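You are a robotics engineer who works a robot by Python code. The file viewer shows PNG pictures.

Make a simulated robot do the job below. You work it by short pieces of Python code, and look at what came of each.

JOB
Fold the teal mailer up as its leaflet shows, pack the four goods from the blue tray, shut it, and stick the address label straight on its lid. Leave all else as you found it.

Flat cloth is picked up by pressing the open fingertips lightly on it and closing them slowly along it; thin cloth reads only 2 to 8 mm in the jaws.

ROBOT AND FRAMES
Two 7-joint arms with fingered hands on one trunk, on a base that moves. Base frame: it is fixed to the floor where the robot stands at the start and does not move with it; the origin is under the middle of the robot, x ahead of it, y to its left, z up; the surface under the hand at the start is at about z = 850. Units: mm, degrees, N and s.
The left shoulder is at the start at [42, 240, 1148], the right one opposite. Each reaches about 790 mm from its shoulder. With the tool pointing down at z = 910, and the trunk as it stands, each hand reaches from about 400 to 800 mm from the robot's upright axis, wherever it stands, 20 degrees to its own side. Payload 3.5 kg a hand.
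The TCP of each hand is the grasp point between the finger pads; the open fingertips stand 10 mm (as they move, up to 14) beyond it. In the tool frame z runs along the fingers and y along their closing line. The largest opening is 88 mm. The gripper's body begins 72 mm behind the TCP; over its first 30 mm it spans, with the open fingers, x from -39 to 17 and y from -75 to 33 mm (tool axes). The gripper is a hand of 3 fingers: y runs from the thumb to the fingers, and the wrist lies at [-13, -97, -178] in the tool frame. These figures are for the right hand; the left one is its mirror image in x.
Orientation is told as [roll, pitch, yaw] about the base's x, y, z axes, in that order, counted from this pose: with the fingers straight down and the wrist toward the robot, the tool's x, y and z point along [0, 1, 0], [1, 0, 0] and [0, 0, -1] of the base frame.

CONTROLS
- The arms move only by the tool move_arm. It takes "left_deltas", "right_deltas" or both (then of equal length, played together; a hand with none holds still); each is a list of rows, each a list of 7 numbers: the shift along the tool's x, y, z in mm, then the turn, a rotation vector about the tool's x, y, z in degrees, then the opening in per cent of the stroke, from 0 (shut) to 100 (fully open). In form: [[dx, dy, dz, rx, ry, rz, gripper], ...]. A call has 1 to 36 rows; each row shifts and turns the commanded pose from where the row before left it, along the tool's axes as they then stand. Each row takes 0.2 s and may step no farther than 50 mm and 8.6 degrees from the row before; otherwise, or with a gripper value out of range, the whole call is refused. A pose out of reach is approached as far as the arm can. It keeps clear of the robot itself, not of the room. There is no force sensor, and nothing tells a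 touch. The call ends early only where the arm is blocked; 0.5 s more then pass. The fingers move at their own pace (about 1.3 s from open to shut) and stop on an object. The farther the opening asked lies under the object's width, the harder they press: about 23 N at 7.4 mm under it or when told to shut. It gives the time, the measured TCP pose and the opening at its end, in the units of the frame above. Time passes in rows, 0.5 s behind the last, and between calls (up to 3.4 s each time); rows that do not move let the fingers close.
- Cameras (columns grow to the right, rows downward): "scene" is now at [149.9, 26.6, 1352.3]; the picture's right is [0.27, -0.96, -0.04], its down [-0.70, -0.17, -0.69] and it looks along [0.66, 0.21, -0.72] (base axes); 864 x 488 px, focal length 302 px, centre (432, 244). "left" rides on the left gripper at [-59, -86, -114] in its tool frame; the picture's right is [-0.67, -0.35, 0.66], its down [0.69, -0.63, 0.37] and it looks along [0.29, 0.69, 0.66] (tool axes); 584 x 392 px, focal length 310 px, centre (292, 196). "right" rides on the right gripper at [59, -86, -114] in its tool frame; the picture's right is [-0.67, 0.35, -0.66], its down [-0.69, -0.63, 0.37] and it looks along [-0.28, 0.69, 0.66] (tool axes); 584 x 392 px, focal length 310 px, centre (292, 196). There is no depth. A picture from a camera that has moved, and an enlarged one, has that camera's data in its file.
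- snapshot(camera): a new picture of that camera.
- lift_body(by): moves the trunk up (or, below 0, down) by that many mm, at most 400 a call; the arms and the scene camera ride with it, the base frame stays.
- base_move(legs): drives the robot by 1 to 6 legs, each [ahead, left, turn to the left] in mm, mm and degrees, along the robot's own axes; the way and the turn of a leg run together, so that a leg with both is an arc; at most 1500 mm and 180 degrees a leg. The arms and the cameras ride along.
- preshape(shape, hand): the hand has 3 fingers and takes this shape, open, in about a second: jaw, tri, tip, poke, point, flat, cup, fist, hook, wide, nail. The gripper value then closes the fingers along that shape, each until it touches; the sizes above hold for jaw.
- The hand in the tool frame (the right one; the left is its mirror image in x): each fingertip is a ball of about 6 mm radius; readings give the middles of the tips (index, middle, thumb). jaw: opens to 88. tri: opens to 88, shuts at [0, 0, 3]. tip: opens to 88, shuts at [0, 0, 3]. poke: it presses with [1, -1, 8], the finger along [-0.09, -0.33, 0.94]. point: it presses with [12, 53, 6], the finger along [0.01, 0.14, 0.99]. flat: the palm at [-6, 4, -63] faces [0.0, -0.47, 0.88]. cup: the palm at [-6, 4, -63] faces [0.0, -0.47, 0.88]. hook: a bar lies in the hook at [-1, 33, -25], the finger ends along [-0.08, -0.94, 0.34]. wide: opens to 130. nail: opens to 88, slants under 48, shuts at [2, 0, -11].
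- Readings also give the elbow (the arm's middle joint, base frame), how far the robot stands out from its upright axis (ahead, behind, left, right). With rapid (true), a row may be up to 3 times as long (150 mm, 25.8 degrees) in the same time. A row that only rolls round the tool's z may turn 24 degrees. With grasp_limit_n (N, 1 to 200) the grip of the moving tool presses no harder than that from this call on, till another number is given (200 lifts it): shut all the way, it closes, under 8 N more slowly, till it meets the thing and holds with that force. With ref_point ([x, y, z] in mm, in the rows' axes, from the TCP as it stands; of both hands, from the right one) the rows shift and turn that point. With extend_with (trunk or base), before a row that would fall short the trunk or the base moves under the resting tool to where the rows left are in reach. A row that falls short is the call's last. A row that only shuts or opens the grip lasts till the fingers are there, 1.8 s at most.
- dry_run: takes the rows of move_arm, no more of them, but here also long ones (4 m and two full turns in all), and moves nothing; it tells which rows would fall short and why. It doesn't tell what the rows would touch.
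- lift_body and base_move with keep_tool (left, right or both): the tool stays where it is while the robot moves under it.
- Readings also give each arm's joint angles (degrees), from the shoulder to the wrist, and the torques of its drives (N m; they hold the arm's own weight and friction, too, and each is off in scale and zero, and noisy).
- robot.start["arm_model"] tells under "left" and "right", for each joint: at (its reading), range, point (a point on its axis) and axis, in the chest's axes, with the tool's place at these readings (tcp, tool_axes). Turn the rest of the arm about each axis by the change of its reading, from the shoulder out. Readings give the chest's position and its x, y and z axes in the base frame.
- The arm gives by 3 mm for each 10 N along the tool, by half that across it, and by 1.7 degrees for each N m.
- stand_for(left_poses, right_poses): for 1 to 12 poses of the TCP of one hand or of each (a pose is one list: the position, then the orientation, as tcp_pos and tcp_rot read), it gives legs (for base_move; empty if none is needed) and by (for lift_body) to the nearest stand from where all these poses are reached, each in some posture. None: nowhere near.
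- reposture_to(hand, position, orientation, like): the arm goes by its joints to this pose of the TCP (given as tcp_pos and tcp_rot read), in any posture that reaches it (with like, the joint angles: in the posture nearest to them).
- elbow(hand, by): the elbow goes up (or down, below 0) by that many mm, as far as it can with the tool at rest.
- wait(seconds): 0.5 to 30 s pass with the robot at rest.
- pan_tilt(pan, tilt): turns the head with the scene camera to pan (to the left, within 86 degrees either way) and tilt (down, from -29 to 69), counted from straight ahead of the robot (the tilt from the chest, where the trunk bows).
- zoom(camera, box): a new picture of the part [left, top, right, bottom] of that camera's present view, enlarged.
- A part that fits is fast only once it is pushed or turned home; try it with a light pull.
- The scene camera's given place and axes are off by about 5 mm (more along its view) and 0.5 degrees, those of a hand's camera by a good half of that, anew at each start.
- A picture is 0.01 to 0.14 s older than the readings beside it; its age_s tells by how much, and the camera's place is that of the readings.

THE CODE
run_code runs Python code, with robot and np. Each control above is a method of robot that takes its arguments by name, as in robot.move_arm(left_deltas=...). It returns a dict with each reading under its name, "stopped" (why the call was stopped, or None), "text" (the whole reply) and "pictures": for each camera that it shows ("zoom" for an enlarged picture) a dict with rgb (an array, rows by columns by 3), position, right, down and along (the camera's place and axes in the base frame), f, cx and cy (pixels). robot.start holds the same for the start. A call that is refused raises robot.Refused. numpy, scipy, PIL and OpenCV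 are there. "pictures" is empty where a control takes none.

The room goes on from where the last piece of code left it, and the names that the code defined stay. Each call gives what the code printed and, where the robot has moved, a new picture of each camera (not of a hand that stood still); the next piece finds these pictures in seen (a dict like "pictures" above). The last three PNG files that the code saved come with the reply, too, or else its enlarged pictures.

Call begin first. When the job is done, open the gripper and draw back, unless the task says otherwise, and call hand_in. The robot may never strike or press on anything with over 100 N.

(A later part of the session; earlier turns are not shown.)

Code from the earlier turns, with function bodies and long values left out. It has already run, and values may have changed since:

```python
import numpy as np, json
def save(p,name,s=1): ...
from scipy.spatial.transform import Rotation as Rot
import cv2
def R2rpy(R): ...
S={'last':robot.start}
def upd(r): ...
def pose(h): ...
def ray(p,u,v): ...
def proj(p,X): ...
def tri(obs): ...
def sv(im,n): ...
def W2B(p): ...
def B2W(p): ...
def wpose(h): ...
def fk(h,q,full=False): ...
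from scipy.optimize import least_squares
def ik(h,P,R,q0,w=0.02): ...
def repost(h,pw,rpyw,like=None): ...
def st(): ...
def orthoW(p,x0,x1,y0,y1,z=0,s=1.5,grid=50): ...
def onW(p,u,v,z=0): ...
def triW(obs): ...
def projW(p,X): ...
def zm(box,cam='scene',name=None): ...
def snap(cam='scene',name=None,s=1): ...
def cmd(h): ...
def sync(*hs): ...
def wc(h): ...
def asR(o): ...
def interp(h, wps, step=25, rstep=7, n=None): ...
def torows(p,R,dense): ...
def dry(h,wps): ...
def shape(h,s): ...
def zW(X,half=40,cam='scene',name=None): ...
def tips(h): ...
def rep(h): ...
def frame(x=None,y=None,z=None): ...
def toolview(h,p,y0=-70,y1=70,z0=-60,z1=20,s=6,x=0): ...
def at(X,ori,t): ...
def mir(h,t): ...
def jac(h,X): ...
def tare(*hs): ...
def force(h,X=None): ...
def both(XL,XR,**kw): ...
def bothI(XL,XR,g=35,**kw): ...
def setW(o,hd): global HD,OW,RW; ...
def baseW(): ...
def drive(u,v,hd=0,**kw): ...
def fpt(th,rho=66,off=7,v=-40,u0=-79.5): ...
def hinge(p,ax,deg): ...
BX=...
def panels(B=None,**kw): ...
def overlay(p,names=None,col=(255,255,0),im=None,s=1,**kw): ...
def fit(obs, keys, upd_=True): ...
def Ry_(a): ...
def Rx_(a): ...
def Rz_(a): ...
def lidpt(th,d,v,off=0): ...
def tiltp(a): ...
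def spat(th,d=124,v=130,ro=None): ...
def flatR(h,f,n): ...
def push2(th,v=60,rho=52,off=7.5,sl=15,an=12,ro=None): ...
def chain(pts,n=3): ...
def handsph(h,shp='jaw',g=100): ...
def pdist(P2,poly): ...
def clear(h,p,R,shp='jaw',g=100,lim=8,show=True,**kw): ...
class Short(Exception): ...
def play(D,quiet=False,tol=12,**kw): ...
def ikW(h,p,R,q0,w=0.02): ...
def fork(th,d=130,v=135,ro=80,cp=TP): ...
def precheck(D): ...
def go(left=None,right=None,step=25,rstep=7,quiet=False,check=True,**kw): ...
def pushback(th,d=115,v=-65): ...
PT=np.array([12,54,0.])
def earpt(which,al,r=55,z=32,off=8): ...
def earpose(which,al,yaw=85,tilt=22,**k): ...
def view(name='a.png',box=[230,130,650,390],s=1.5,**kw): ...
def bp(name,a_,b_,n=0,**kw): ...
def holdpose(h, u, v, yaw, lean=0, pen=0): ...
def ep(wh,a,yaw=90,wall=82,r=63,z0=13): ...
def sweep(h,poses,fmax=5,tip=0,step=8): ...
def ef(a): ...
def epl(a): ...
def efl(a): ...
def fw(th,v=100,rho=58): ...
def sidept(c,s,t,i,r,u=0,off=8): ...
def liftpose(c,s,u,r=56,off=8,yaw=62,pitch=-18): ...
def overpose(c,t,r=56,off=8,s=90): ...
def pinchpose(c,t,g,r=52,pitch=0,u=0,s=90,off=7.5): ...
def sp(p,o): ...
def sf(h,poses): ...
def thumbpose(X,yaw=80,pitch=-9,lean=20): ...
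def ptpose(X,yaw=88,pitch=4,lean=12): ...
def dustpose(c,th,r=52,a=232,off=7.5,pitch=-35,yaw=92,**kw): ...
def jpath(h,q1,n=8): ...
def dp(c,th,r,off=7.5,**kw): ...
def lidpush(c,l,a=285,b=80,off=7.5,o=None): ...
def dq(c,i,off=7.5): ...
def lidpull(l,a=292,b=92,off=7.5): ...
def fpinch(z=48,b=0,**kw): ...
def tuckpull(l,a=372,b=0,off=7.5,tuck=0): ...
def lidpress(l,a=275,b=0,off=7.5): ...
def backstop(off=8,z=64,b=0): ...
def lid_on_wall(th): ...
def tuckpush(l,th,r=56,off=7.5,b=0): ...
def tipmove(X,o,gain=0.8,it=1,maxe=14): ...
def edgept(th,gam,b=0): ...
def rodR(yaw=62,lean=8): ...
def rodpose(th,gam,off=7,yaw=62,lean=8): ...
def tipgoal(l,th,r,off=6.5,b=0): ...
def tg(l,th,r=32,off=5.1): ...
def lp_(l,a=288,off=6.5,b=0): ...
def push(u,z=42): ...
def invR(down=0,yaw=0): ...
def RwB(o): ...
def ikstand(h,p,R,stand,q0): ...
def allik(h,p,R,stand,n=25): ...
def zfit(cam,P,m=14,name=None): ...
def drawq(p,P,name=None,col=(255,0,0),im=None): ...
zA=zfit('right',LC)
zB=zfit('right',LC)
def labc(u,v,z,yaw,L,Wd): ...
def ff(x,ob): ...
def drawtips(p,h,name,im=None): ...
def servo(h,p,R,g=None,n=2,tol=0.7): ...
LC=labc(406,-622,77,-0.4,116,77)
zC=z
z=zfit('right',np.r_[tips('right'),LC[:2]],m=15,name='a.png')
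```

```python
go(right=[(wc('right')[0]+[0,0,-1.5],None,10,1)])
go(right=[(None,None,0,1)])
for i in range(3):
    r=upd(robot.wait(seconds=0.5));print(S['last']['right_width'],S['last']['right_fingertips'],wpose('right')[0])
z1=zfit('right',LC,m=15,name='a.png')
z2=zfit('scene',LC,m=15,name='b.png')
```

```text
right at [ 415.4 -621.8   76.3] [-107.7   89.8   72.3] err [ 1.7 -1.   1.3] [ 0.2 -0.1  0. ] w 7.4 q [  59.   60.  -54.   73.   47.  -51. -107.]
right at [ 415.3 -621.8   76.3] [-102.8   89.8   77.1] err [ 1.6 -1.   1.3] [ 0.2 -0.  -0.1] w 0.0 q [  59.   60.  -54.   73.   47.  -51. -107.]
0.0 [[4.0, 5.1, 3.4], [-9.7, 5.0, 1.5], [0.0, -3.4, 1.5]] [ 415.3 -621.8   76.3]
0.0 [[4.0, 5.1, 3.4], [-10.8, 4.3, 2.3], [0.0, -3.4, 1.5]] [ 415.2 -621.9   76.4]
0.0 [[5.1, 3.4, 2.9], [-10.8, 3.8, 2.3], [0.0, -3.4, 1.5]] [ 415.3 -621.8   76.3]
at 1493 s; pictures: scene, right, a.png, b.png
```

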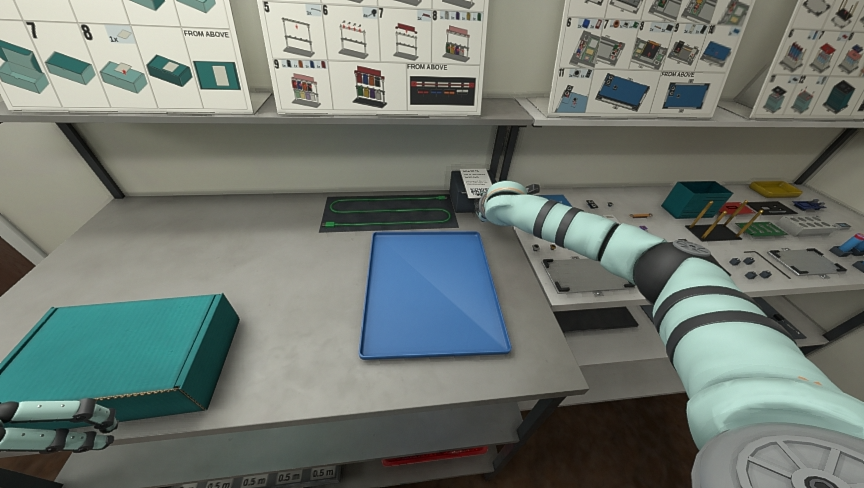

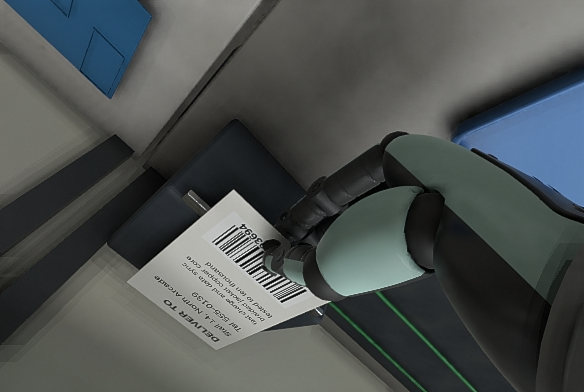

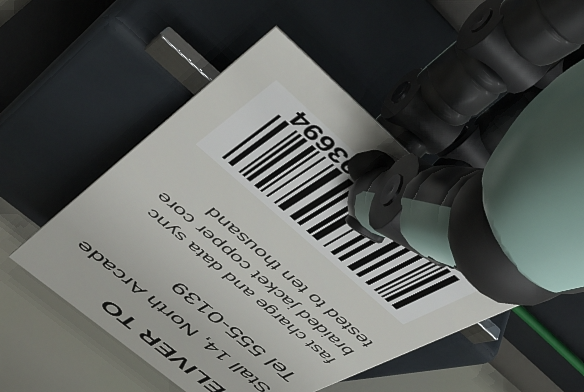

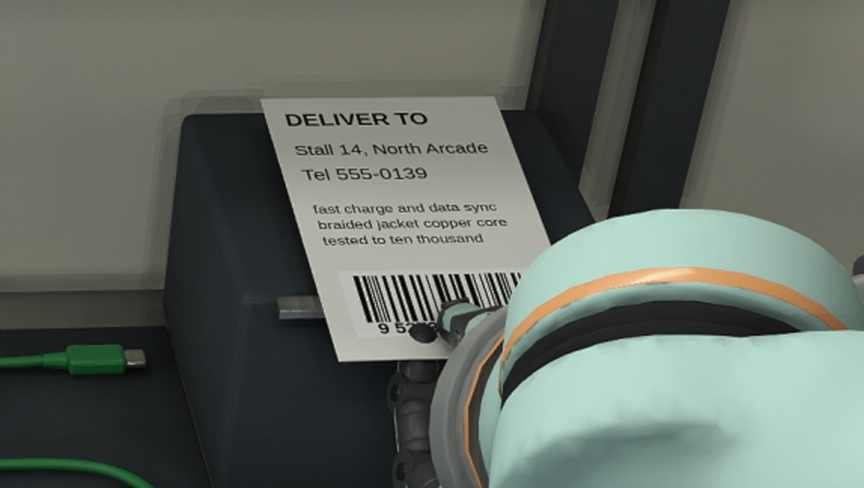

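```python
for i in range(3):
    r=upd(robot.wait(seconds=1.5));print(S['last']['right_width'],S['last']['right_fingertips'],wpose('right')[0])
def labH(x,p,h='right'):
    # label corners in tool frame: x=(tx,ty,tz,rx,ry,rz)
    L,Wd=LW
    C=np.array([[-Wd/2,0,0],[Wd/2,0,0],[Wd/2,0,L],[-Wd/2,0,L]])
    return C@Rot.from_rotvec(x[3:6],degrees=True).as_matrix().T+x[:3]
LW=(115.,77.)
LC2=LC+np.array([[0,0,-3],[0,0,-3],[0,0,25],[0,0,25]])
z1=zfit('right',LC2,m=15,name='a.png')
z2=zfit('scene',LC2,m=15,name='b.png')
```

```text
0.0 [[5.1, 3.4, 2.9], [-10.3, 4.5, 3.4], [0.2, -3.2, 1.5]] [ 415.3 -621.8   76.3]
0.0 [[5.1, 3.4, 2.9], [-9.0, 3.9, 3.3], [0.2, -3.2, 1.5]] [ 415.3 -621.8   76.3]
0.0 [[5.1, 3.4, 2.9], [-9.0, 3.9, 3.3], [0.2, -3.2, 1.5]] [ 415.3 -621.8   76.3]
at 1497 s; pictures: scene, a.png, b.png
```

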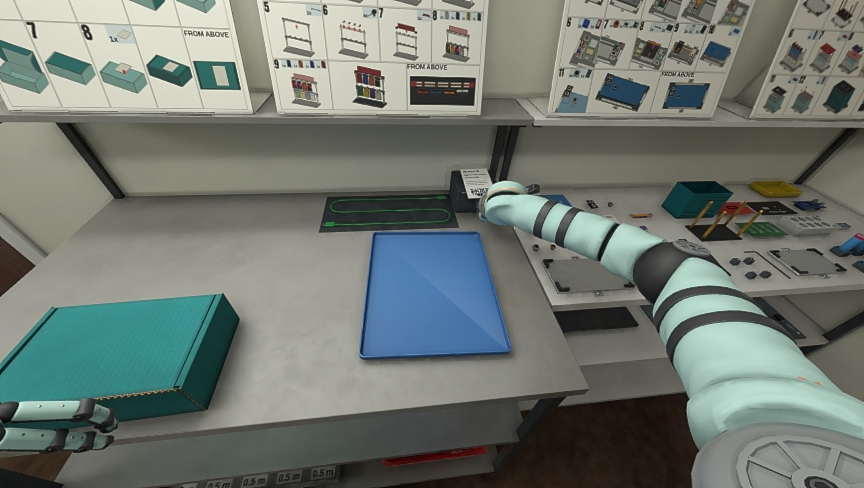

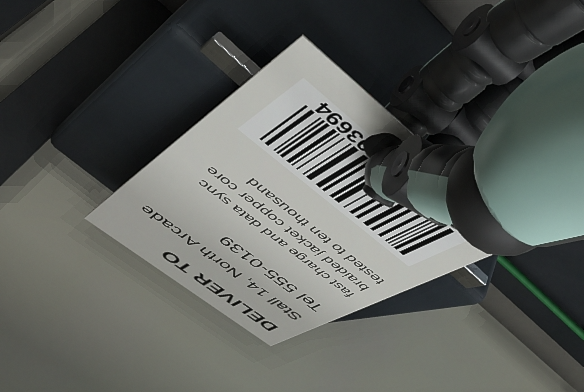

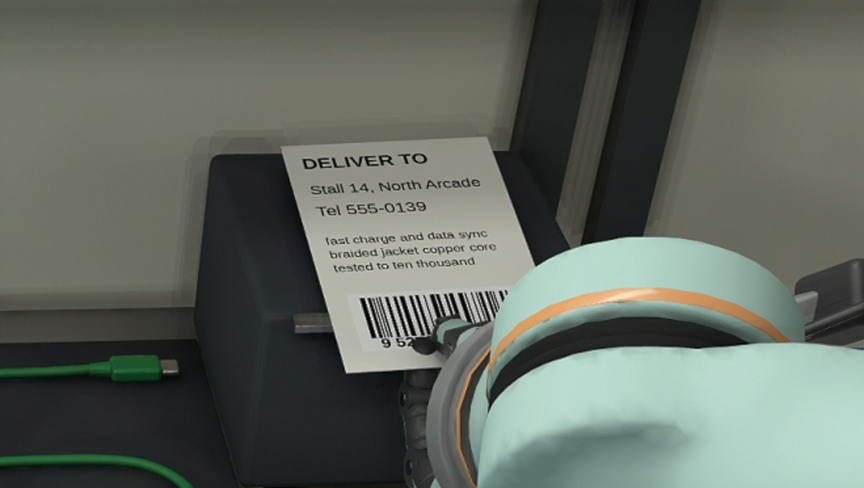

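```python
def subedge(g,a,b,w=5,t0=0.1,t1=0.9,n=30):
    # fit a line to the strongest bright->dark edge near the segment a-b
    from scipy.ndimage import map_coordinates,gaussian_filter1d
    a=np.array(a,float);b=np.array(b,float);d=(b-a)/np.linalg.norm(b-a);nrm=np.array([-d[1],d[0]])
    ss=np.arange(-w,w+.01,.25);P=[]
    for t in np.linspace(t0,t1,n):
        c=a+(b-a)*t;X=c+ss[:,None]*nrm
        v=map_coordinates(g,[X[:,1]-.5,X[:,0]-.5],order=1,mode='nearest');dv=np.abs(gaussian_filter1d(v,3,order=1))
        i=dv.argmax();P.append(c+ss[i]*nrm)
    P=np.array(P);keep=np.ones(len(P),bool)
    for it in range(4):
        m=P[keep].mean(0);dd=np.linalg.svd(P[keep]-m)[2][0];nn=np.array([-dd[1],dd[0]]);res=(P-m)@nn
        keep=np.abs(res)<max(0.5,2*np.median(np.abs(res)))
    return P[keep],np.r_[nn,-nn@m]
BOXR=[100,160,400,361]
def gray(p): return np.asarray(p['rgb']).astype(float).mean(2)
za=zm(BOXR,'right','a.png')
go(right=[(wc('right')[0]+[-3,0,20],None,0)],step=5)
print(S['last']['right_fingertips'])
zb=zm(BOXR,'right','b.png')
upd(robot.wait(seconds=4));print(S['last']['right_fingertips'])
zc=zm(BOXR,'right','c.png')
```

```text
right at [ 413.1 -621.6   96.5] [-99.   89.8  81.1] err [ 2.4 -0.8  1.5] [ 0.2 -0.   0.1] w 0.0 q [  60.   62.  -54.   76.   50.  -54. -107.]
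[[5.1, 3.4, 2.9], [-9.0, 3.9, 3.3], [0.2, -3.2, 1.5]]
[[5.1, 3.4, 2.9], [-9.0, 3.9, 3.3], [0.2, -3.2, 1.5]]
at 1502 s; pictures: scene, right, a.png, b.png, c.png
```

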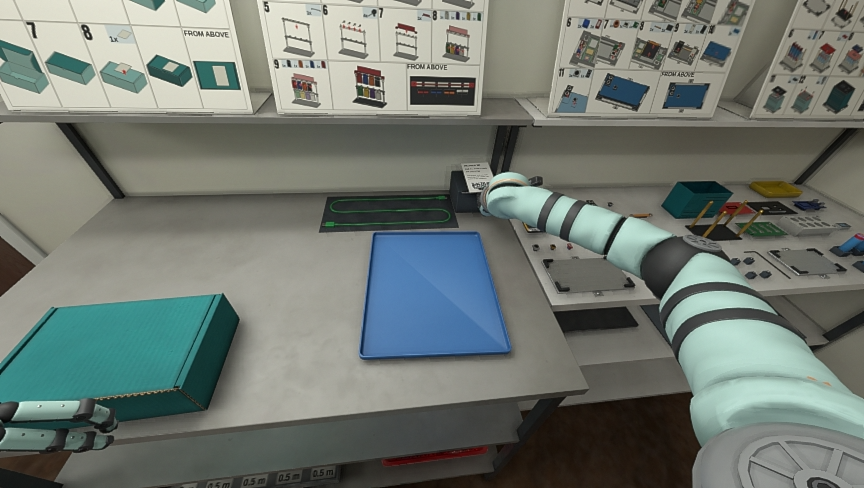

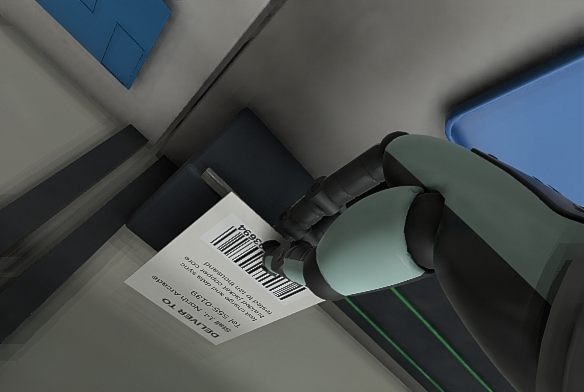

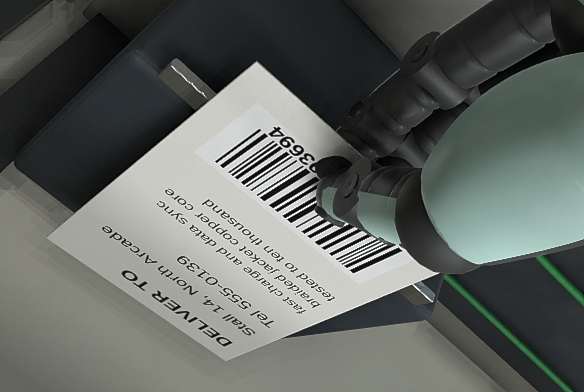

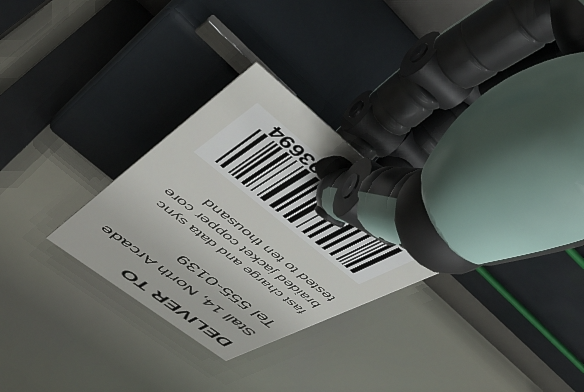

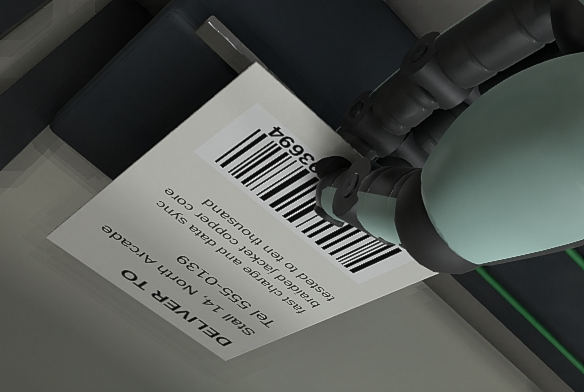

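```python
go(right=[((330,-610,130),invR(5,0),0),((218,-475,200),invR(15,5),0)],step=15,rstep=4)
zb=zm(BOXR,'right','a.png');print(S['last']['right_fingertips'])
print(baseW())
drive(-432,40,0)
upd(robot.pan_tilt(pan=-5,tilt=45));st();print(S['last']['right_fingertips'])
zb=zm(BOXR,'right','b.png')
```

```text
right at [ 220.6 -477.   200.7] [   0.4   75.2 -174.8] err [ 2.6 -2.   0.7] [-0.1 -0.2 -0.2] w 0.0 q [  77.   67.  -56.  119.   90. -107.  -69.]
[[5.1, 3.5, 3.4], [-9.0, 3.9, 3.3], [0.2, -3.2, 1.5]]
(np.float64(-384.29089906131566), np.float64(-392.6858757410245), 15.1)
base [-436.5   40.1    0.6] None
left W [-104.1  284.   180.3] [  0.7  -0.3 -84.5] w 86.9 jaw q [ 28.  98.  -9. 131. 147. -74. -22.] elb [-316.  572.  340.]
right W [ 128.9 -192.2  200. ] [  0.3  75.3 170.4] w 0.0 jaw q [  77.   67.  -56.  119.   90. -106.  -69.] elb [-150. -410.  308.]
t 1511.6 stopped None chest [-420.4   40.7  298.2]
[[5.1, 3.5, 3.4], [-9.0, 3.9, 3.3], [0.2, -3.2, 1.5]]
at 1512 s; pictures: scene, right, left, a.png, b.png
```

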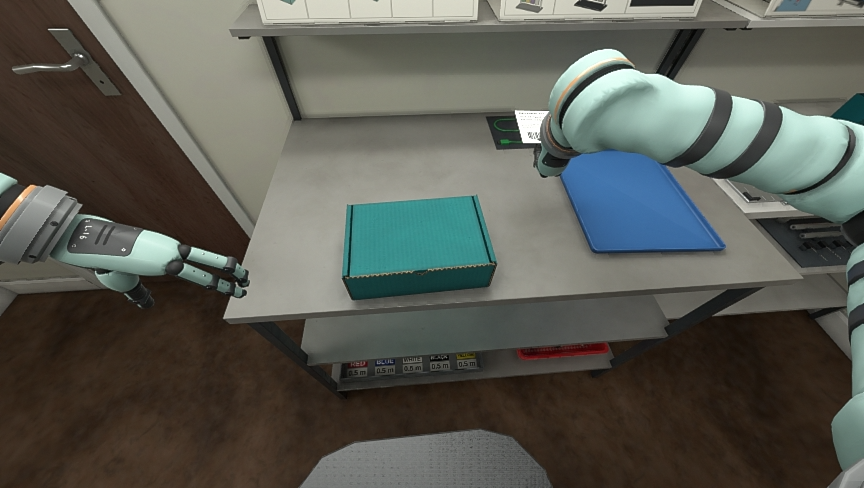

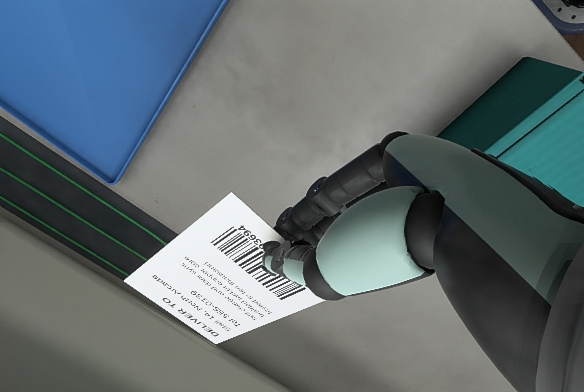

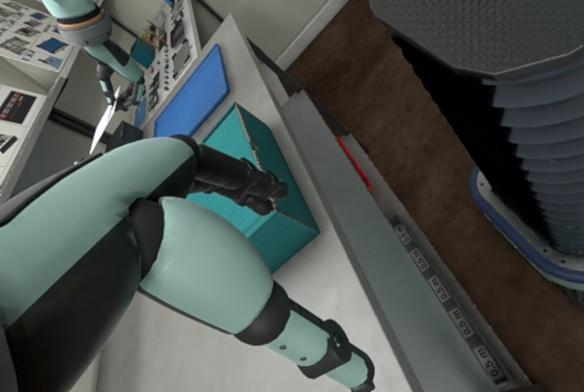

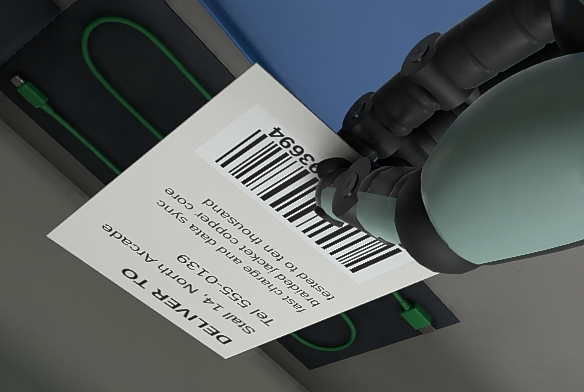

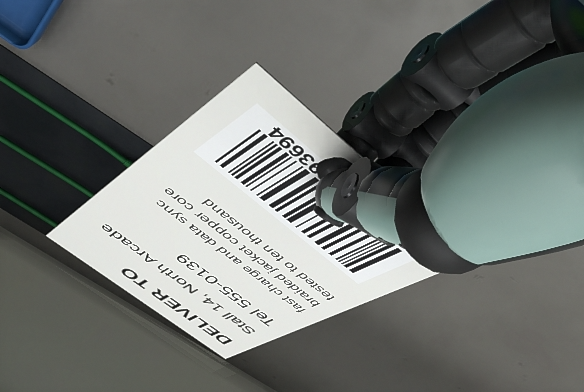

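```python
def toolcam(p,h='right'):
    # camera dict in the tool frame of h
    P,R=pose(h);q=dict(p)
    q['position']=R.T@(np.array(p['position'])-P)
    for k_ in('right','down','along'): q[k_]=R.T@np.array(p[k_])
    return q
def labedges(p,segs,w=4):
    g=gray(p);return [(i,subedge(g,a,b,w,0.05,0.95)[0]) for i,a,b in segs]
def labres(x,views):
    C=labH(x,None);out=[]
    for q,E,wt in views:
        uv=proj(q,C);dist=np.linalg.norm(C.mean(0)-q['position'])/q['f']
        for i,P in E:
            a,b=uv[i],uv[(i+1)%4];d=(b-a)/np.linalg.norm(b-a);n=np.array([-d[1],d[0]])
            out.append(((P-a)@n)*dist*wt/np.sqrt(len(P))*3)
    return np.concatenate(out)
# corners: 0 near-left(-x),1 near-right(+x),2 far-right,3 far-left ; edge i from corner i to i+1
ER=labedges(zb,[(0,(257,62.5),(325,123)),(1,(257,62.5),(46.5,236)),(2,(46.5,236),(226,359)),(3,(226,359),(435,275))])
VR=(toolcam(zb),ER,1.)
for LW in [(113.,77.),(115.,77.),(115,76.),(118,78),(114,76)]:
    s=least_squares(labres,[0,2,-10,10,0,0],args=([VR],));x=s.x
    n=Rot.from_rotvec(x[3:],degrees=True).as_matrix()[:,1]
    print(LW,x.round(1),np.abs(s.fun).max().round(2),'pinch dist',round((np.array([0,0.2,2.5])-x[:3])@n,1))
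zS=zm([330,175,510,310],'scene');sv(overlay(zS,['lid','f']),'a.png');save(zS,'b.png');print(BX)
```

```text
(113.0, 77.0) [ 1.3  1.7 -9.5 10.9 -0.5 -1.9] 0.14 pinch dist 0.8
(115.0, 77.0) [ 1.5  1.5 -9.8 10.3 -0.7 -1.7] 0.06 pinch dist 0.9
(115, 76.0) [  2.3   0.2 -11.4   9.9  -0.9  -1.6] 0.09 pinch dist 2.3
(118, 78) [ 0.8  2.4 -8.6  9.9 -0.9 -1.6] 0.09 pinch dist -0.3
(114, 76) [  2.2   0.3 -11.2  10.2  -0.8  -1.6] 0.05 pinch dist 2.3
{'u': 49.4, 'v': 28.3, 'yaw': 2.0, 'z': 1, 'roll': 0, 'pitch': 0, 'f': 90, 'b': 90, 'lid': 91.5, 'tuck': 88, 'dl': 92, 'dr': 93.2, 'efl': 95, 'efr': 89, 'ebl': 92, 'ebr': 90, 'sl': 90, 'sr': 90, 'tl': 90, 'tr': 90, 'il': 90, 'ir': 90}
at 1512 s; pictures: a.png, b.png
```

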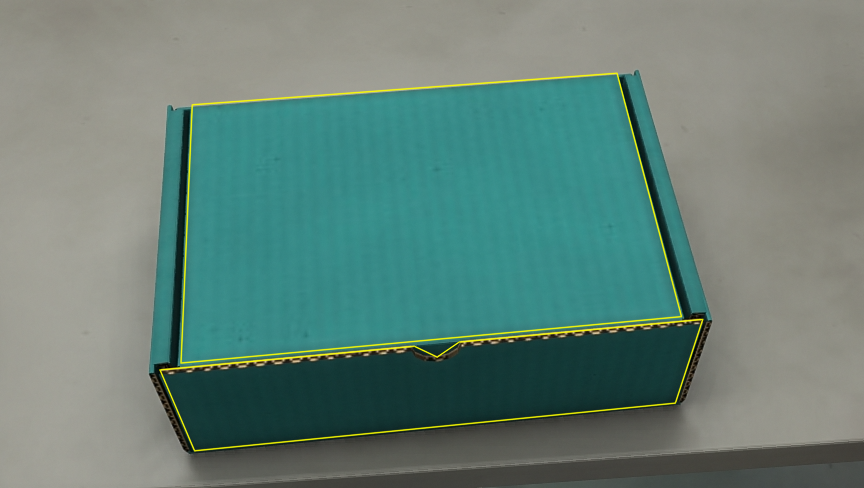

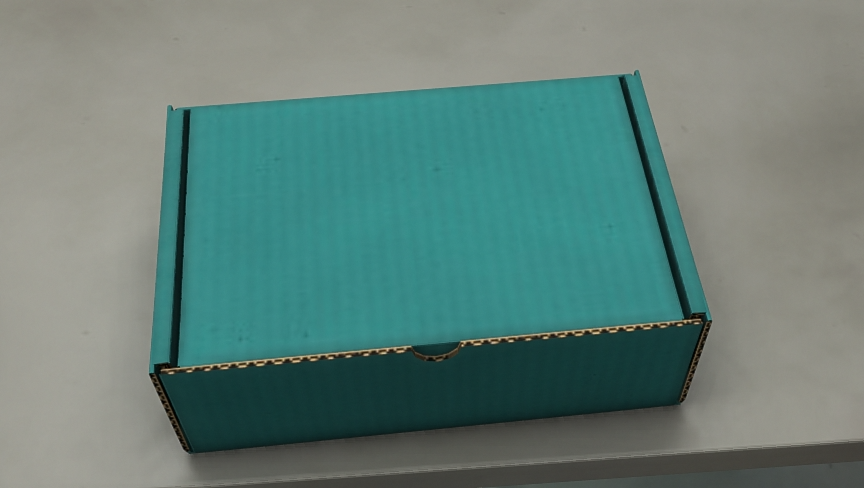

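```python
LW=(115.,77.)
XL=least_squares(labres,[0,2,-10,10,0,0],args=([VR],)).x;print(XL)
def lidT():
    T=panels()['lid'][0];return T
def lidz(u,v):
    a=bp('lid',158,0,-1);b=bp('lid',313,0,-1)
    d=Rz_(BX['yaw'])[:,0];t=(np.array([u,v,0])-a)[:2]@d[:2]/((b-a)[:2]@d[:2]);return a[2]+t*(b[2]-a[2])
TGT=dict(du=0.,b=-20.)
def farpt():
    X=np.array([BX['u'],BX['v'],0])+Rz_(BX['yaw'])@np.array([TGT['du']+LW[0]/2,TGT['b'],0]);X[2]=lidz(X[0],X[1]);return X
def laypose(phi,h=0,dyaw=0,d=(0,0)):
    # label frame: x=right, y=down, z=along ; phi = slope (far end down); h= height of the far edge over the lid
    Rl=invR(phi,BX['yaw']+dyaw);Rt=Rl@Rot.from_rotvec(XL[3:],degrees=True).as_matrix().T
    C=labH(XL,None);fm=(C[2]+C[3])/2
    return farpt()+[d[0],d[1],h]-Rt@fm,Rt
print(farpt(),lidz(-7,6))
for phi in (12,14,16,18,20):
    p,R=laypose(phi);print(phi,p.round(1),R2rpy(R),end=' ');clear('right',p,R,'jaw',0,lim=12);clear('right',p,R,'jaw',15,lim=12)
    print(ikW('right',p,R,np.array([95,39,-72,125,100,-120,-30.])))
def lpress(X,yaw=-70,pitch=0):
    R=asR([0,pitch,yaw]);return at(np.asarray(X,float)+[0,0,6],R,mir('left',PT)),R
p,R=lpress(farpt()+[-8,0,0]);print(p,ikW('left',p,R,np.array(S['last']['left_joint angles'])))
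```

```text
[ 1.5  1.5 -9.8 10.3 -0.7 -1.7]
[107.6  10.3  79.4] 76.40910334620554
12 [  4.7   8.  101. ] [ -3.6  67.7 177.4] {'index-f': -1, 'middle-f': -2, 'index-lid': 4, 'middle-lid': 1, 'index-tuck': 4, 'middle-tuck': 1}
{'index-f': -3, 'middle-f': -4, 'index-lid': 2, 'middle-lid': -1, 'index-tuck': 2, 'middle-tuck': -1}
(array([  85.7,   36. ,  -76.6,  125.4,   90.5, -117. ,  -35.1]), np.float64(0.0035809662450368893))
14 [  5.5   8.1 104.6] [ -3.3  65.7 177.8] {'index-f': 4, 'middle-f': 1, 'index-lid': 8, 'middle-lid': 6, 'index-tuck': 8, 'middle-tuck': 6}
{'index-f': 1, 'middle-f': 0, 'index-lid': 6, 'middle-lid': 3, 'index-tuck': 6, 'middle-tuck': 3}
(array([  86.1,   36.4,  -75.2,  124.6,   93.2, -116.5,  -36.7]), np.float64(0.003300265262629181))
16 [  6.5   8.1 108.1] [ -2.9  63.7 178.1] {'index-f': 8, 'middle-f': 5, 'middle-lid': 11, 'middle-tuck': 11}
{'index-f': 6, 'middle-f': 4, 'index-lid': 11, 'middle-lid': 8, 'index-tuck': 11, 'middle-tuck': 8}
(array([  86.4,   36.7,  -73.9,  123.6,   96. , -116.1,  -38.3]), np.float64(0.0031984476372799576))
18 [  7.5   8.1 111.6] [ -2.6  61.7 178.3] {'middle-f': 10}
{'index-f': 11, 'middle-f': 8}
(array([  86.8,   37. ,  -72.6,  122.5,   98.7, -115.8,  -39.9]), np.float64(0.003279819230713321))
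20 [  8.7   8.2 115.1] [ -2.4  59.7 178.6] {}
{}
(array([  87.1,   37.2,  -71.4,  121.2,  101.5, -115.6,  -41.5]), np.float64(0.0035201487098160786))
[92.4 65.2 85.4] (array([ 67.6,  36.9, -46.4,  91.2,  99.3, -81. ,  10.5]), np.float64(0.017195806005898356))
at 1512 s; pictures: none, as the robot has not moved
```

```python
p,R=laypose(17,70)
go(right=[((40,-80,200),invR(22,0),0),(p,R,0)],step=18,rstep=4)
p,R=laypose(17,25)
go(right=[(p,R,0)],step=10)
zb=zm(BOXR,'right','b.png');print(S['last']['right_fingertips'])
pr=snap('right')
def labW():
    P,R=pose('right');return np.array([B2W(P+R@c) for c in labH(XL,None)])
def tgtW():
    C=np.array([[-57.5,38.5],[-57.5,-38.5],[57.5,-38.5],[57.5,38.5]])+[TGT['du'],TGT['b']]
    X=np.c_[C,np.zeros(4)]@Rz_(BX['yaw']).T+[BX['u'],BX['v'],0]
    for x in X: x[2]=lidz(x[0],x[1])
    return X
im=overlay(pr,['lid','f'],s=2)
for Q,c in((labW(),(255,0,0)),(tgtW(),(0,0,255))):
    cv2.polylines(im,[np.round((projW(pr,Q)*2-.5)*16).astype(np.int32)],True,c,1,cv2.LINE_AA,4)
sv(im,'a.png');print(labW())
```

```text
right at [  5.6   8.4 179. ] [ -2.6  62.7 178.2] err [-1.3  0.3 -0.9] [-0.1 -0.  -0.2] w 0.0 q [  96.   41.  -69.  124.  110. -117.  -39.]
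right at [  4.9   7.2 136. ] [ -2.6  62.7 178.3] err [-2.1 -0.9  1.1] [-0.1 -0.  -0.1] w 0.0 q [  91.   39.  -73.  125.  102. -115.  -38.]
[[5.9, 3.1, 3.2], [-10.0, 5.2, 1.8], [0.2, -3.2, 1.5]]
[[ -5.7  44.1 139.1]
 [ -3.1 -32.9 139.2]
 [106.8 -29.2 105.6]
 [104.2  47.7 105.5]]
at 1517 s; pictures: scene, right, b.png, a.png
```

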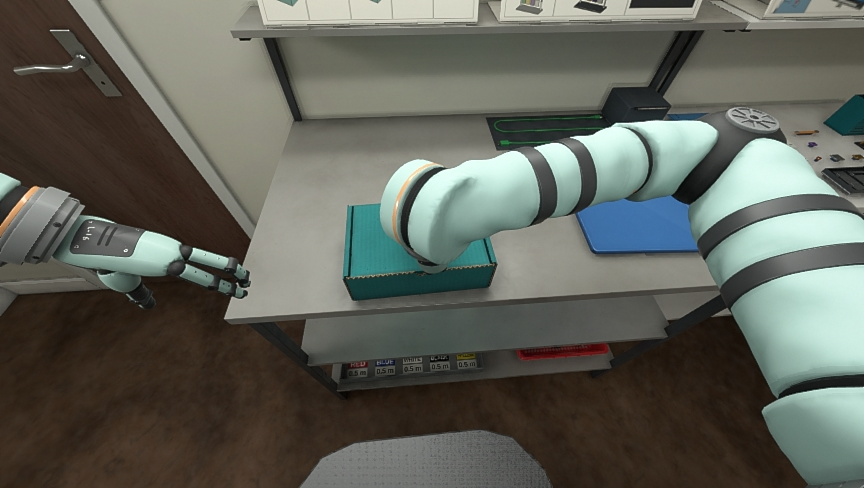

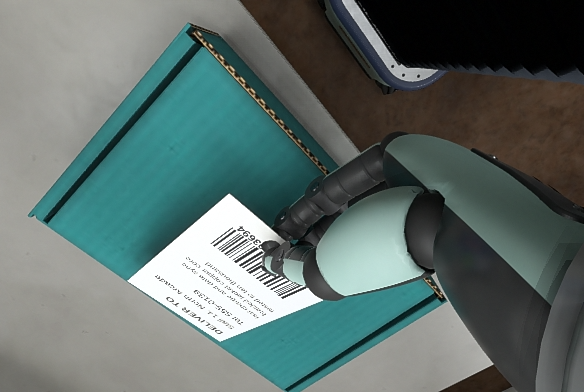

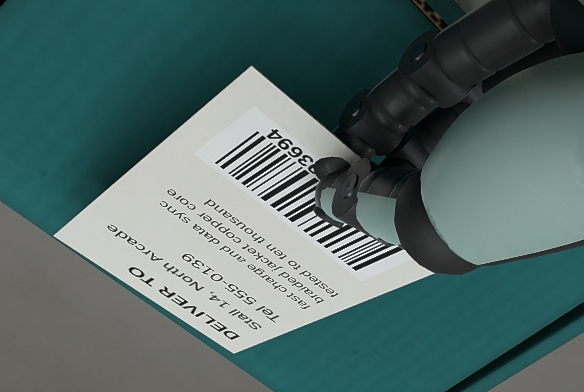

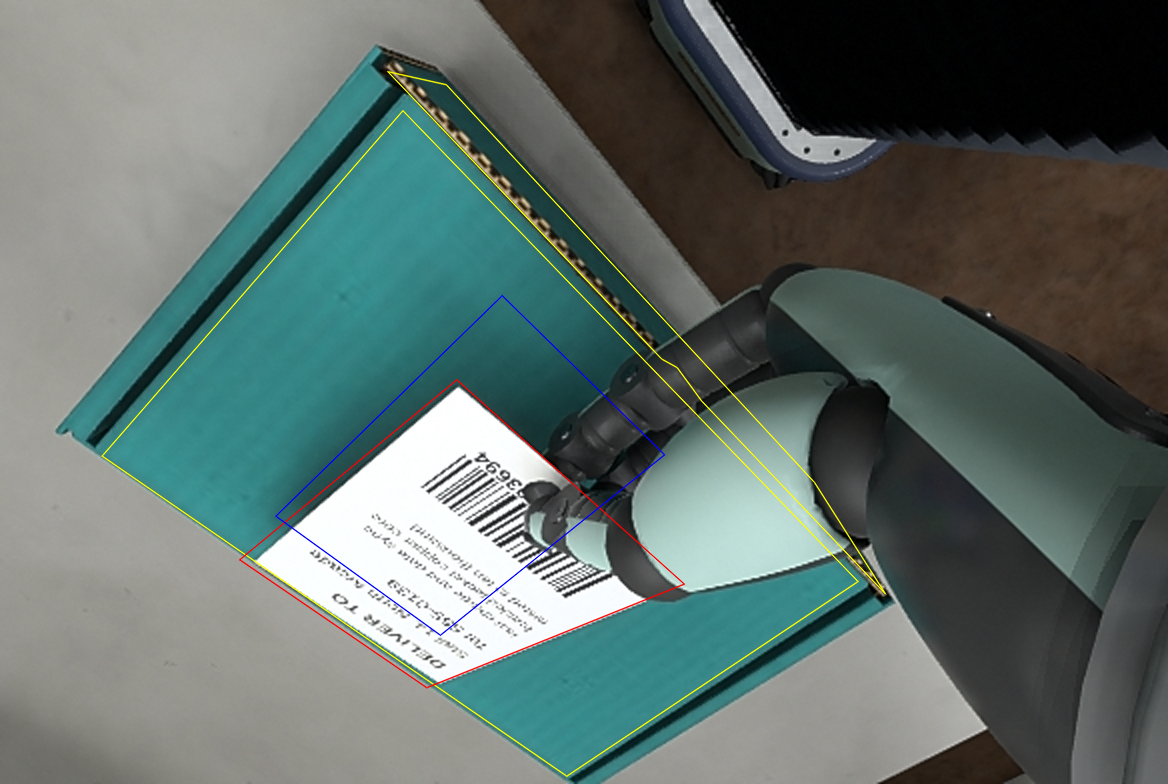

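```python
shape('left','point')
pl,Rl=lpress(farpt()+[-8,75,70])
go(left=[((0,220,190),[0,0,-75],0),(pl,Rl,0)],step=25)
print(S['last']['right_fingertips'],S['last']['left_fingertips'])
snap('left','a.png',2)
zb=zm(BOXR,'right','b.png')
```

```text
left at [ 92.7 141.  155.2] [ -0.1   0.3 -70. ] err [ 0.3  0.8 -0.2] [0.2 0.2 0. ] w 0.1 q [ 72.  52. -45.  96. 115. -84.   8.]
[[4.2, 3.3, 2.2], [-8.4, 5.4, 3.2], [0.2, -3.2, 1.5]] [[-11.0, 49.3, 2.6], [8.4, -6.1, -47.7], [-14.7, 25.9, -22.9]]
at 1521 s; pictures: scene, left, a.png, b.png
```

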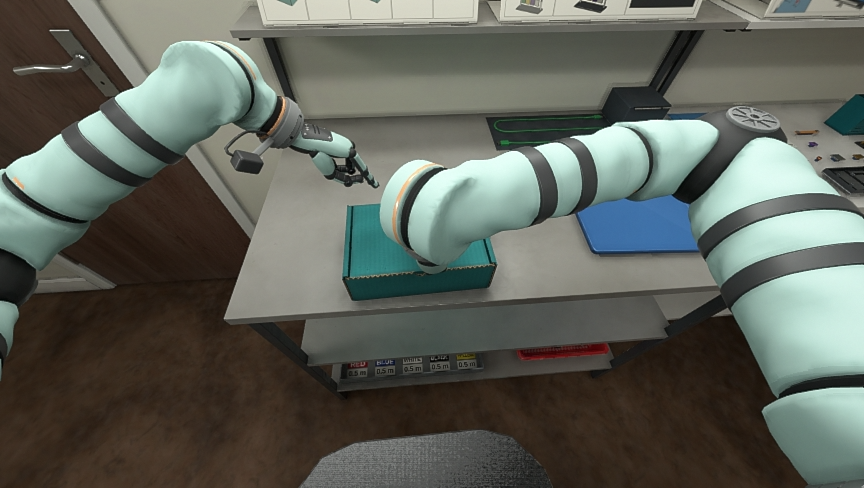

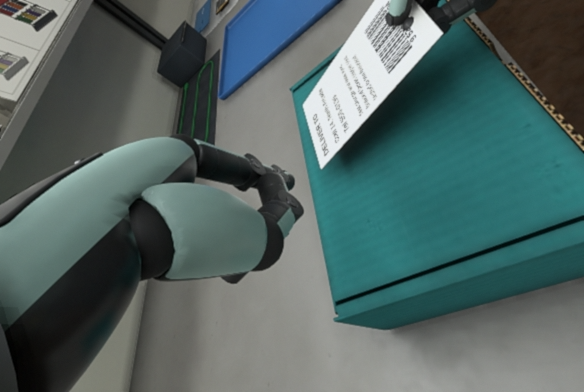

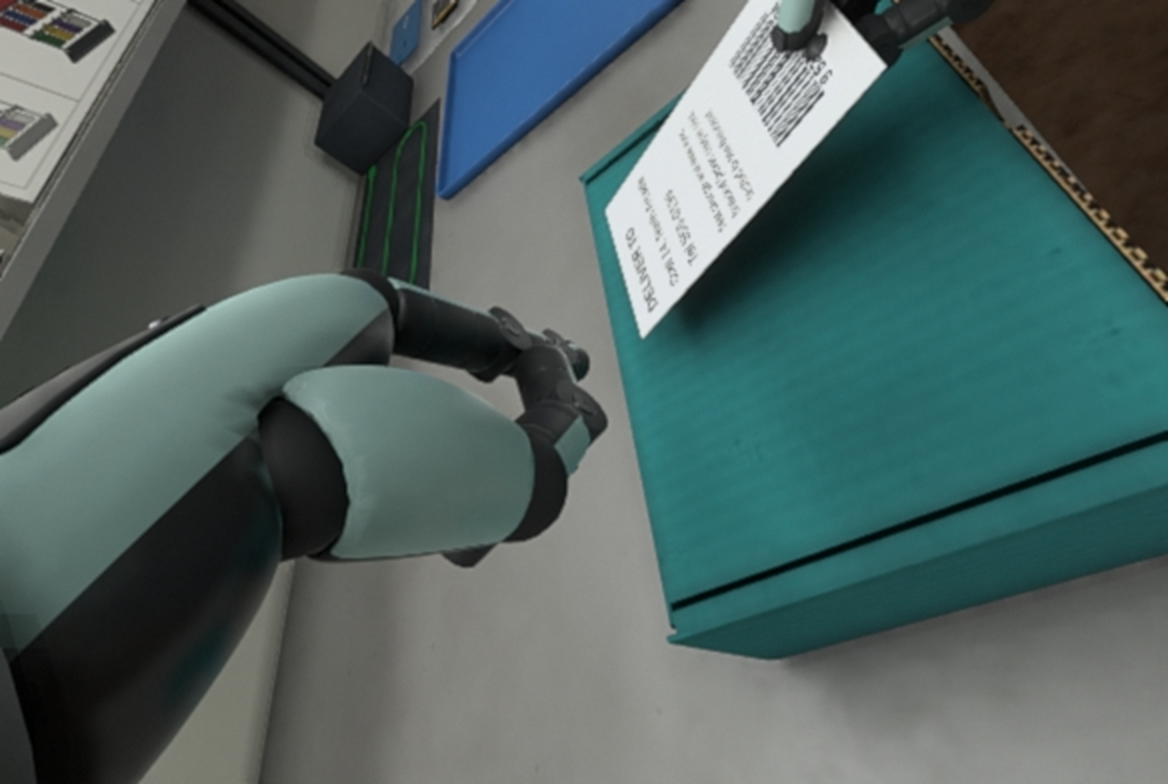

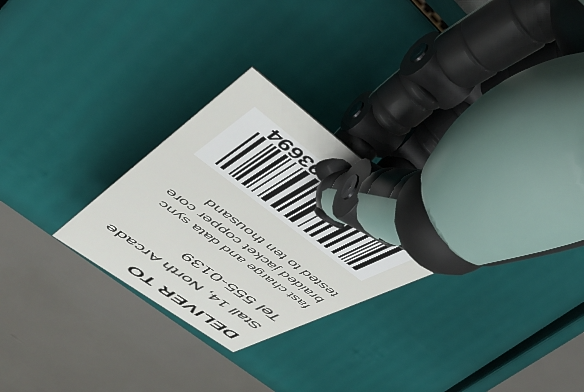

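```python
def autolab(p,X0,segs=((0,0.55,0.97),(1,.05,.95),(2,.05,.95),(3,.05,.85)),w=(10,4)):
    q=toolcam(p);g=np.asarray(p['rgb']).astype(float)[...,0];x=np.array(X0)
    for ww in w:
        uv=proj(q,labH(x,None));E=[(i,subedge(g,uv[i],uv[(i+1)%4],ww,t0,t1)[0]) for i,t0,t1 in segs]
        def f(x):
            n=Rot.from_rotvec(x[3:],degrees=True).as_matrix()[:,1]
            return np.r_[labres(x,[(q,E,1.)]),0.05*((np.array([0,0.2,2.5])-x[:3])@n-0.9)]
        s=least_squares(f,x);x=s.x
    print('label',x.round(1),'res',np.abs(s.fun).max().round(2));return x
XL=autolab(zb,[1.5,1.5,-9.8,7,-2,-3])
print(labW())
pL_=snap('left');pR_=snap('right')
# box edges: lid right/left edges, lid back edge
def boxedges(): 
    return dict(r=(bp('lid',165,-113,-1),bp('lid',305,-113,-1)),l=(bp('lid',165,113,-1),bp('lid',305,113,-1)))
im=overlay(pL_,['lid','f'],s=2)
for Q,c in ((labW(),(255,0,0)),(tgtW(),(0,0,255))):
    cv2.polylines(im,[np.round((projW(pL_,Q)*2-.5)*16).astype(np.int32)],True,c,1,cv2.LINE_AA,4)
sv(im,'a.png')
im=overlay(pR_,['lid','f'],s=2)
for Q,c in ((labW(),(255,0,0)),(tgtW(),(0,0,255))):
    cv2.polylines(im,[np.round((projW(pR_,Q)*2-.5)*16).astype(np.int32)],True,c,1,cv2.LINE_AA,4)
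sv(im,'b.png');save(pR_,'c.png',2)
```

```text
label [  2.   -3.1 -17.8   6.5  -2.3  -6.8] res 0.6
[[-13.2  42.7 144.6]
 [ -5.9 -33.8 149.9]
 [101.3 -26.4 109.1]
 [ 94.   50.1 103.7]]
at 1521 s; pictures: a.png, b.png, c.png
```

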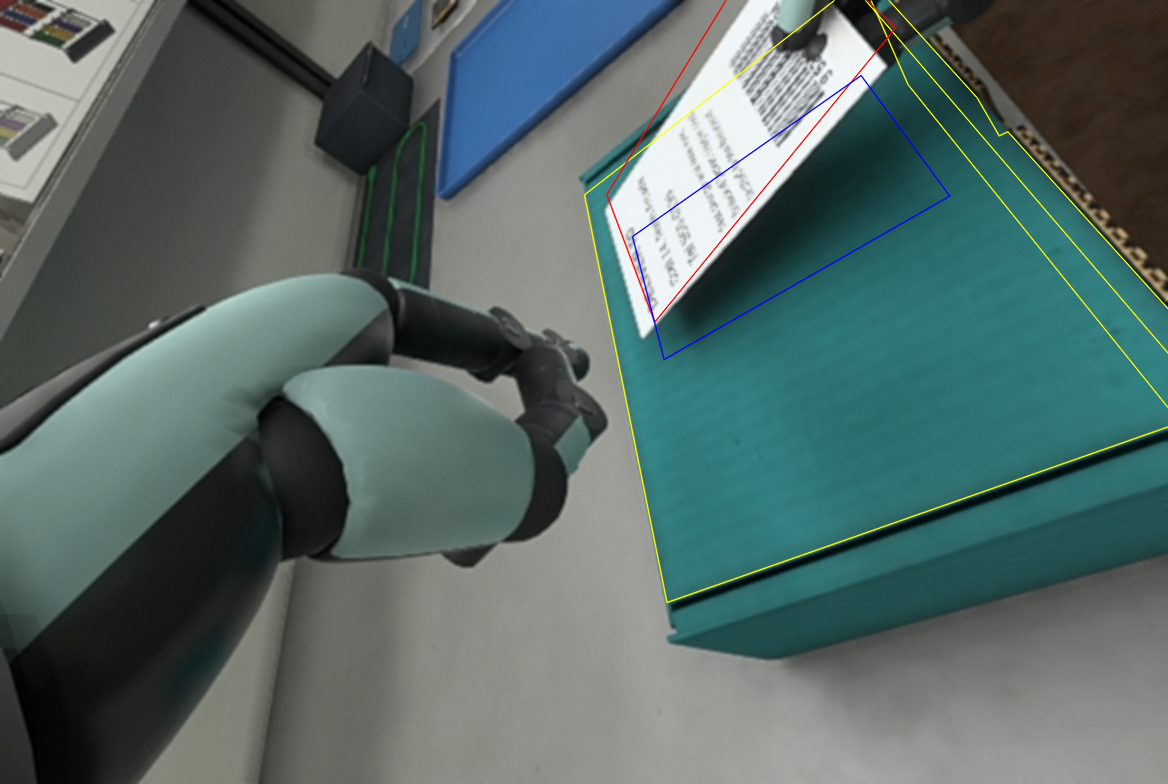

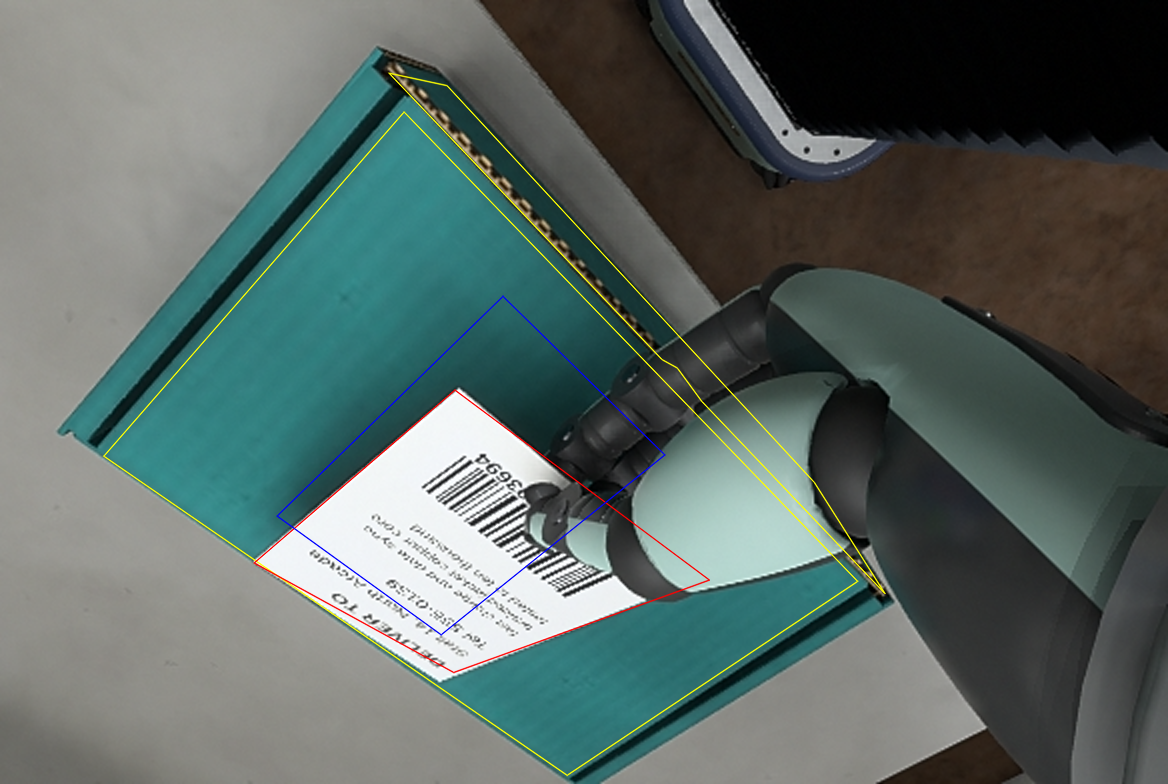

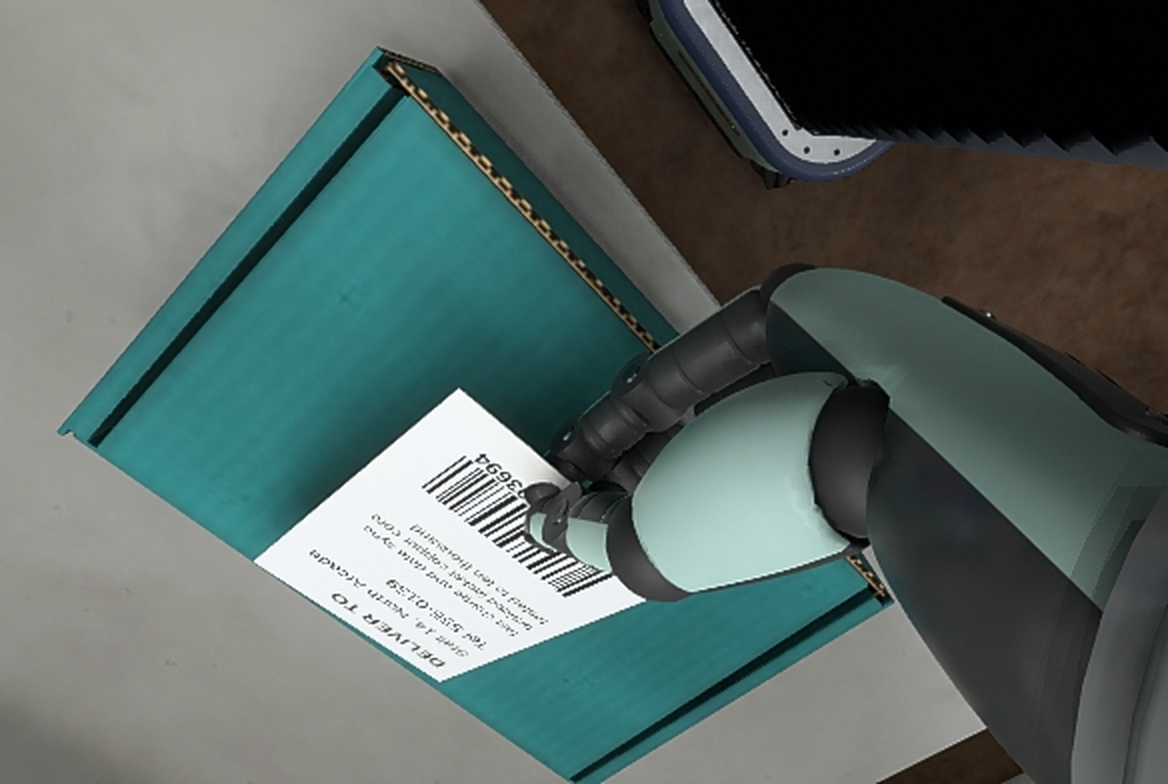

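```python
from scipy import ndimage as ndi
def labmask(p,seed):
    a=np.asarray(p['rgb']).astype(float);R_=a[...,0];s=np.round(seed).astype(int)
    win=R_[max(0,s[1]-12):s[1]+12,max(0,s[0]-12):s[0]+12];top=np.percentile(win,85)
    m=R_>0.68*top
    m=ndi.binary_closing(m,iterations=2)|m
    lab,n=ndi.label(m);w=lab[max(0,s[1]-12):s[1]+12,max(0,s[0]-12):s[0]+12];k_=np.bincount(w[w>0]).argmax()
    return ndi.binary_fill_holes(lab==k_).astype(float)
def labE(p,x,segs,w=14):
    q=toolcam(p);C=labH(x,None);uv=proj(q,C);m=labmask(p,proj(q,0.5*C[1]+0.35*C[2]+0.15*C[3]))
    H,Wd=m.shape;E=[]
    for i,t0,t1 in segs:
        P=subedge(m,uv[i],uv[(i+1)%4],w,t0,t1)[0];E.append((i,P))
    return q,E
SR=((0,0.62,0.97),(1,.05,.95),(2,.05,.95),(3,.05,.85))
def autolab(p,X0,segs=SR):
    x=np.array(X0,float)
    for ww in (14,5):
        q,E=labE(p,x,segs,ww)
        def f(x):
            n=Rot.from_rotvec(x[3:],degrees=True).as_matrix()[:,1]
            return np.r_[labres(x,[(q,E,1.)]),0.05*((np.array([0,0.2,2.5])-x[:3])@n-0.9)]
        s=least_squares(f,x);x=s.x
    print('label',x.round(1),'res',np.abs(s.fun).max().round(2));return x
XL=autolab(zb,[1.5,1.5,-9.8,7,-2,-3]);print(labW())
drawq(zb,labW(),'a.png')
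# left camera: label corners by hand
oL=[(0,887/2,66/2),(3,643/2,338/2),(2,605/2,212/2)]
for i,a,b in oL:
    o=[(pL_,a,b)]
    uvr={3:(233.5,351.5),2:(52.5,236.5)}.get(i)
    if uvr: print(i,triW(o+[(zb,*uvr)]))
    print('  proj',projW(pL_,labW()[i]).round(1),(a,b))
for nm_,o in [('back right',[(pL_,588/2,186/2),(pR_,97/2,447/2)]),('back left',[(pL_,672/2,603/2),(pR_,570/2,778/2)]),('tip back right',[(pL_,580/2,178/2),(pR_,57/2,432/2)])]:
    print(nm_,triW(o))
print(bp('lid',158,-113,-1),bp('lid',158,113,-1))
```

```text
label [-0.2  2.  -9.   9.  -1.7 -3. ] res 0.1
[[ -6.4  45.4 138.1]
 [ -2.  -31.5 139.4]
 [107.1 -25.8 103.3]
 [102.7  51.1 102.1]]
  proj [440.6  34.9] (443.5, 33.0)
3 (array([102.5,  51.2, 101.1]), [0.5, 0.5])
  proj [319.8 168.4] (321.5, 169.0)
2 (array([107.6, -25.4, 102.9]), [0.0, 0.0])
  proj [302.6 105.1] (302.5, 106.0)
back right (array([129.6, -84.9,  80.5]), [0.5, 0.5])
back left (array([123.6, 144.7,  80.1]), [0.7, 0.7])
tip back right (array([134.4, -96.6,  80.3]), [0.6, 0.6])
[133.3 -81.8  80. ] [125.4 144.   80. ]
at 1521 s; pictures: a.png
```

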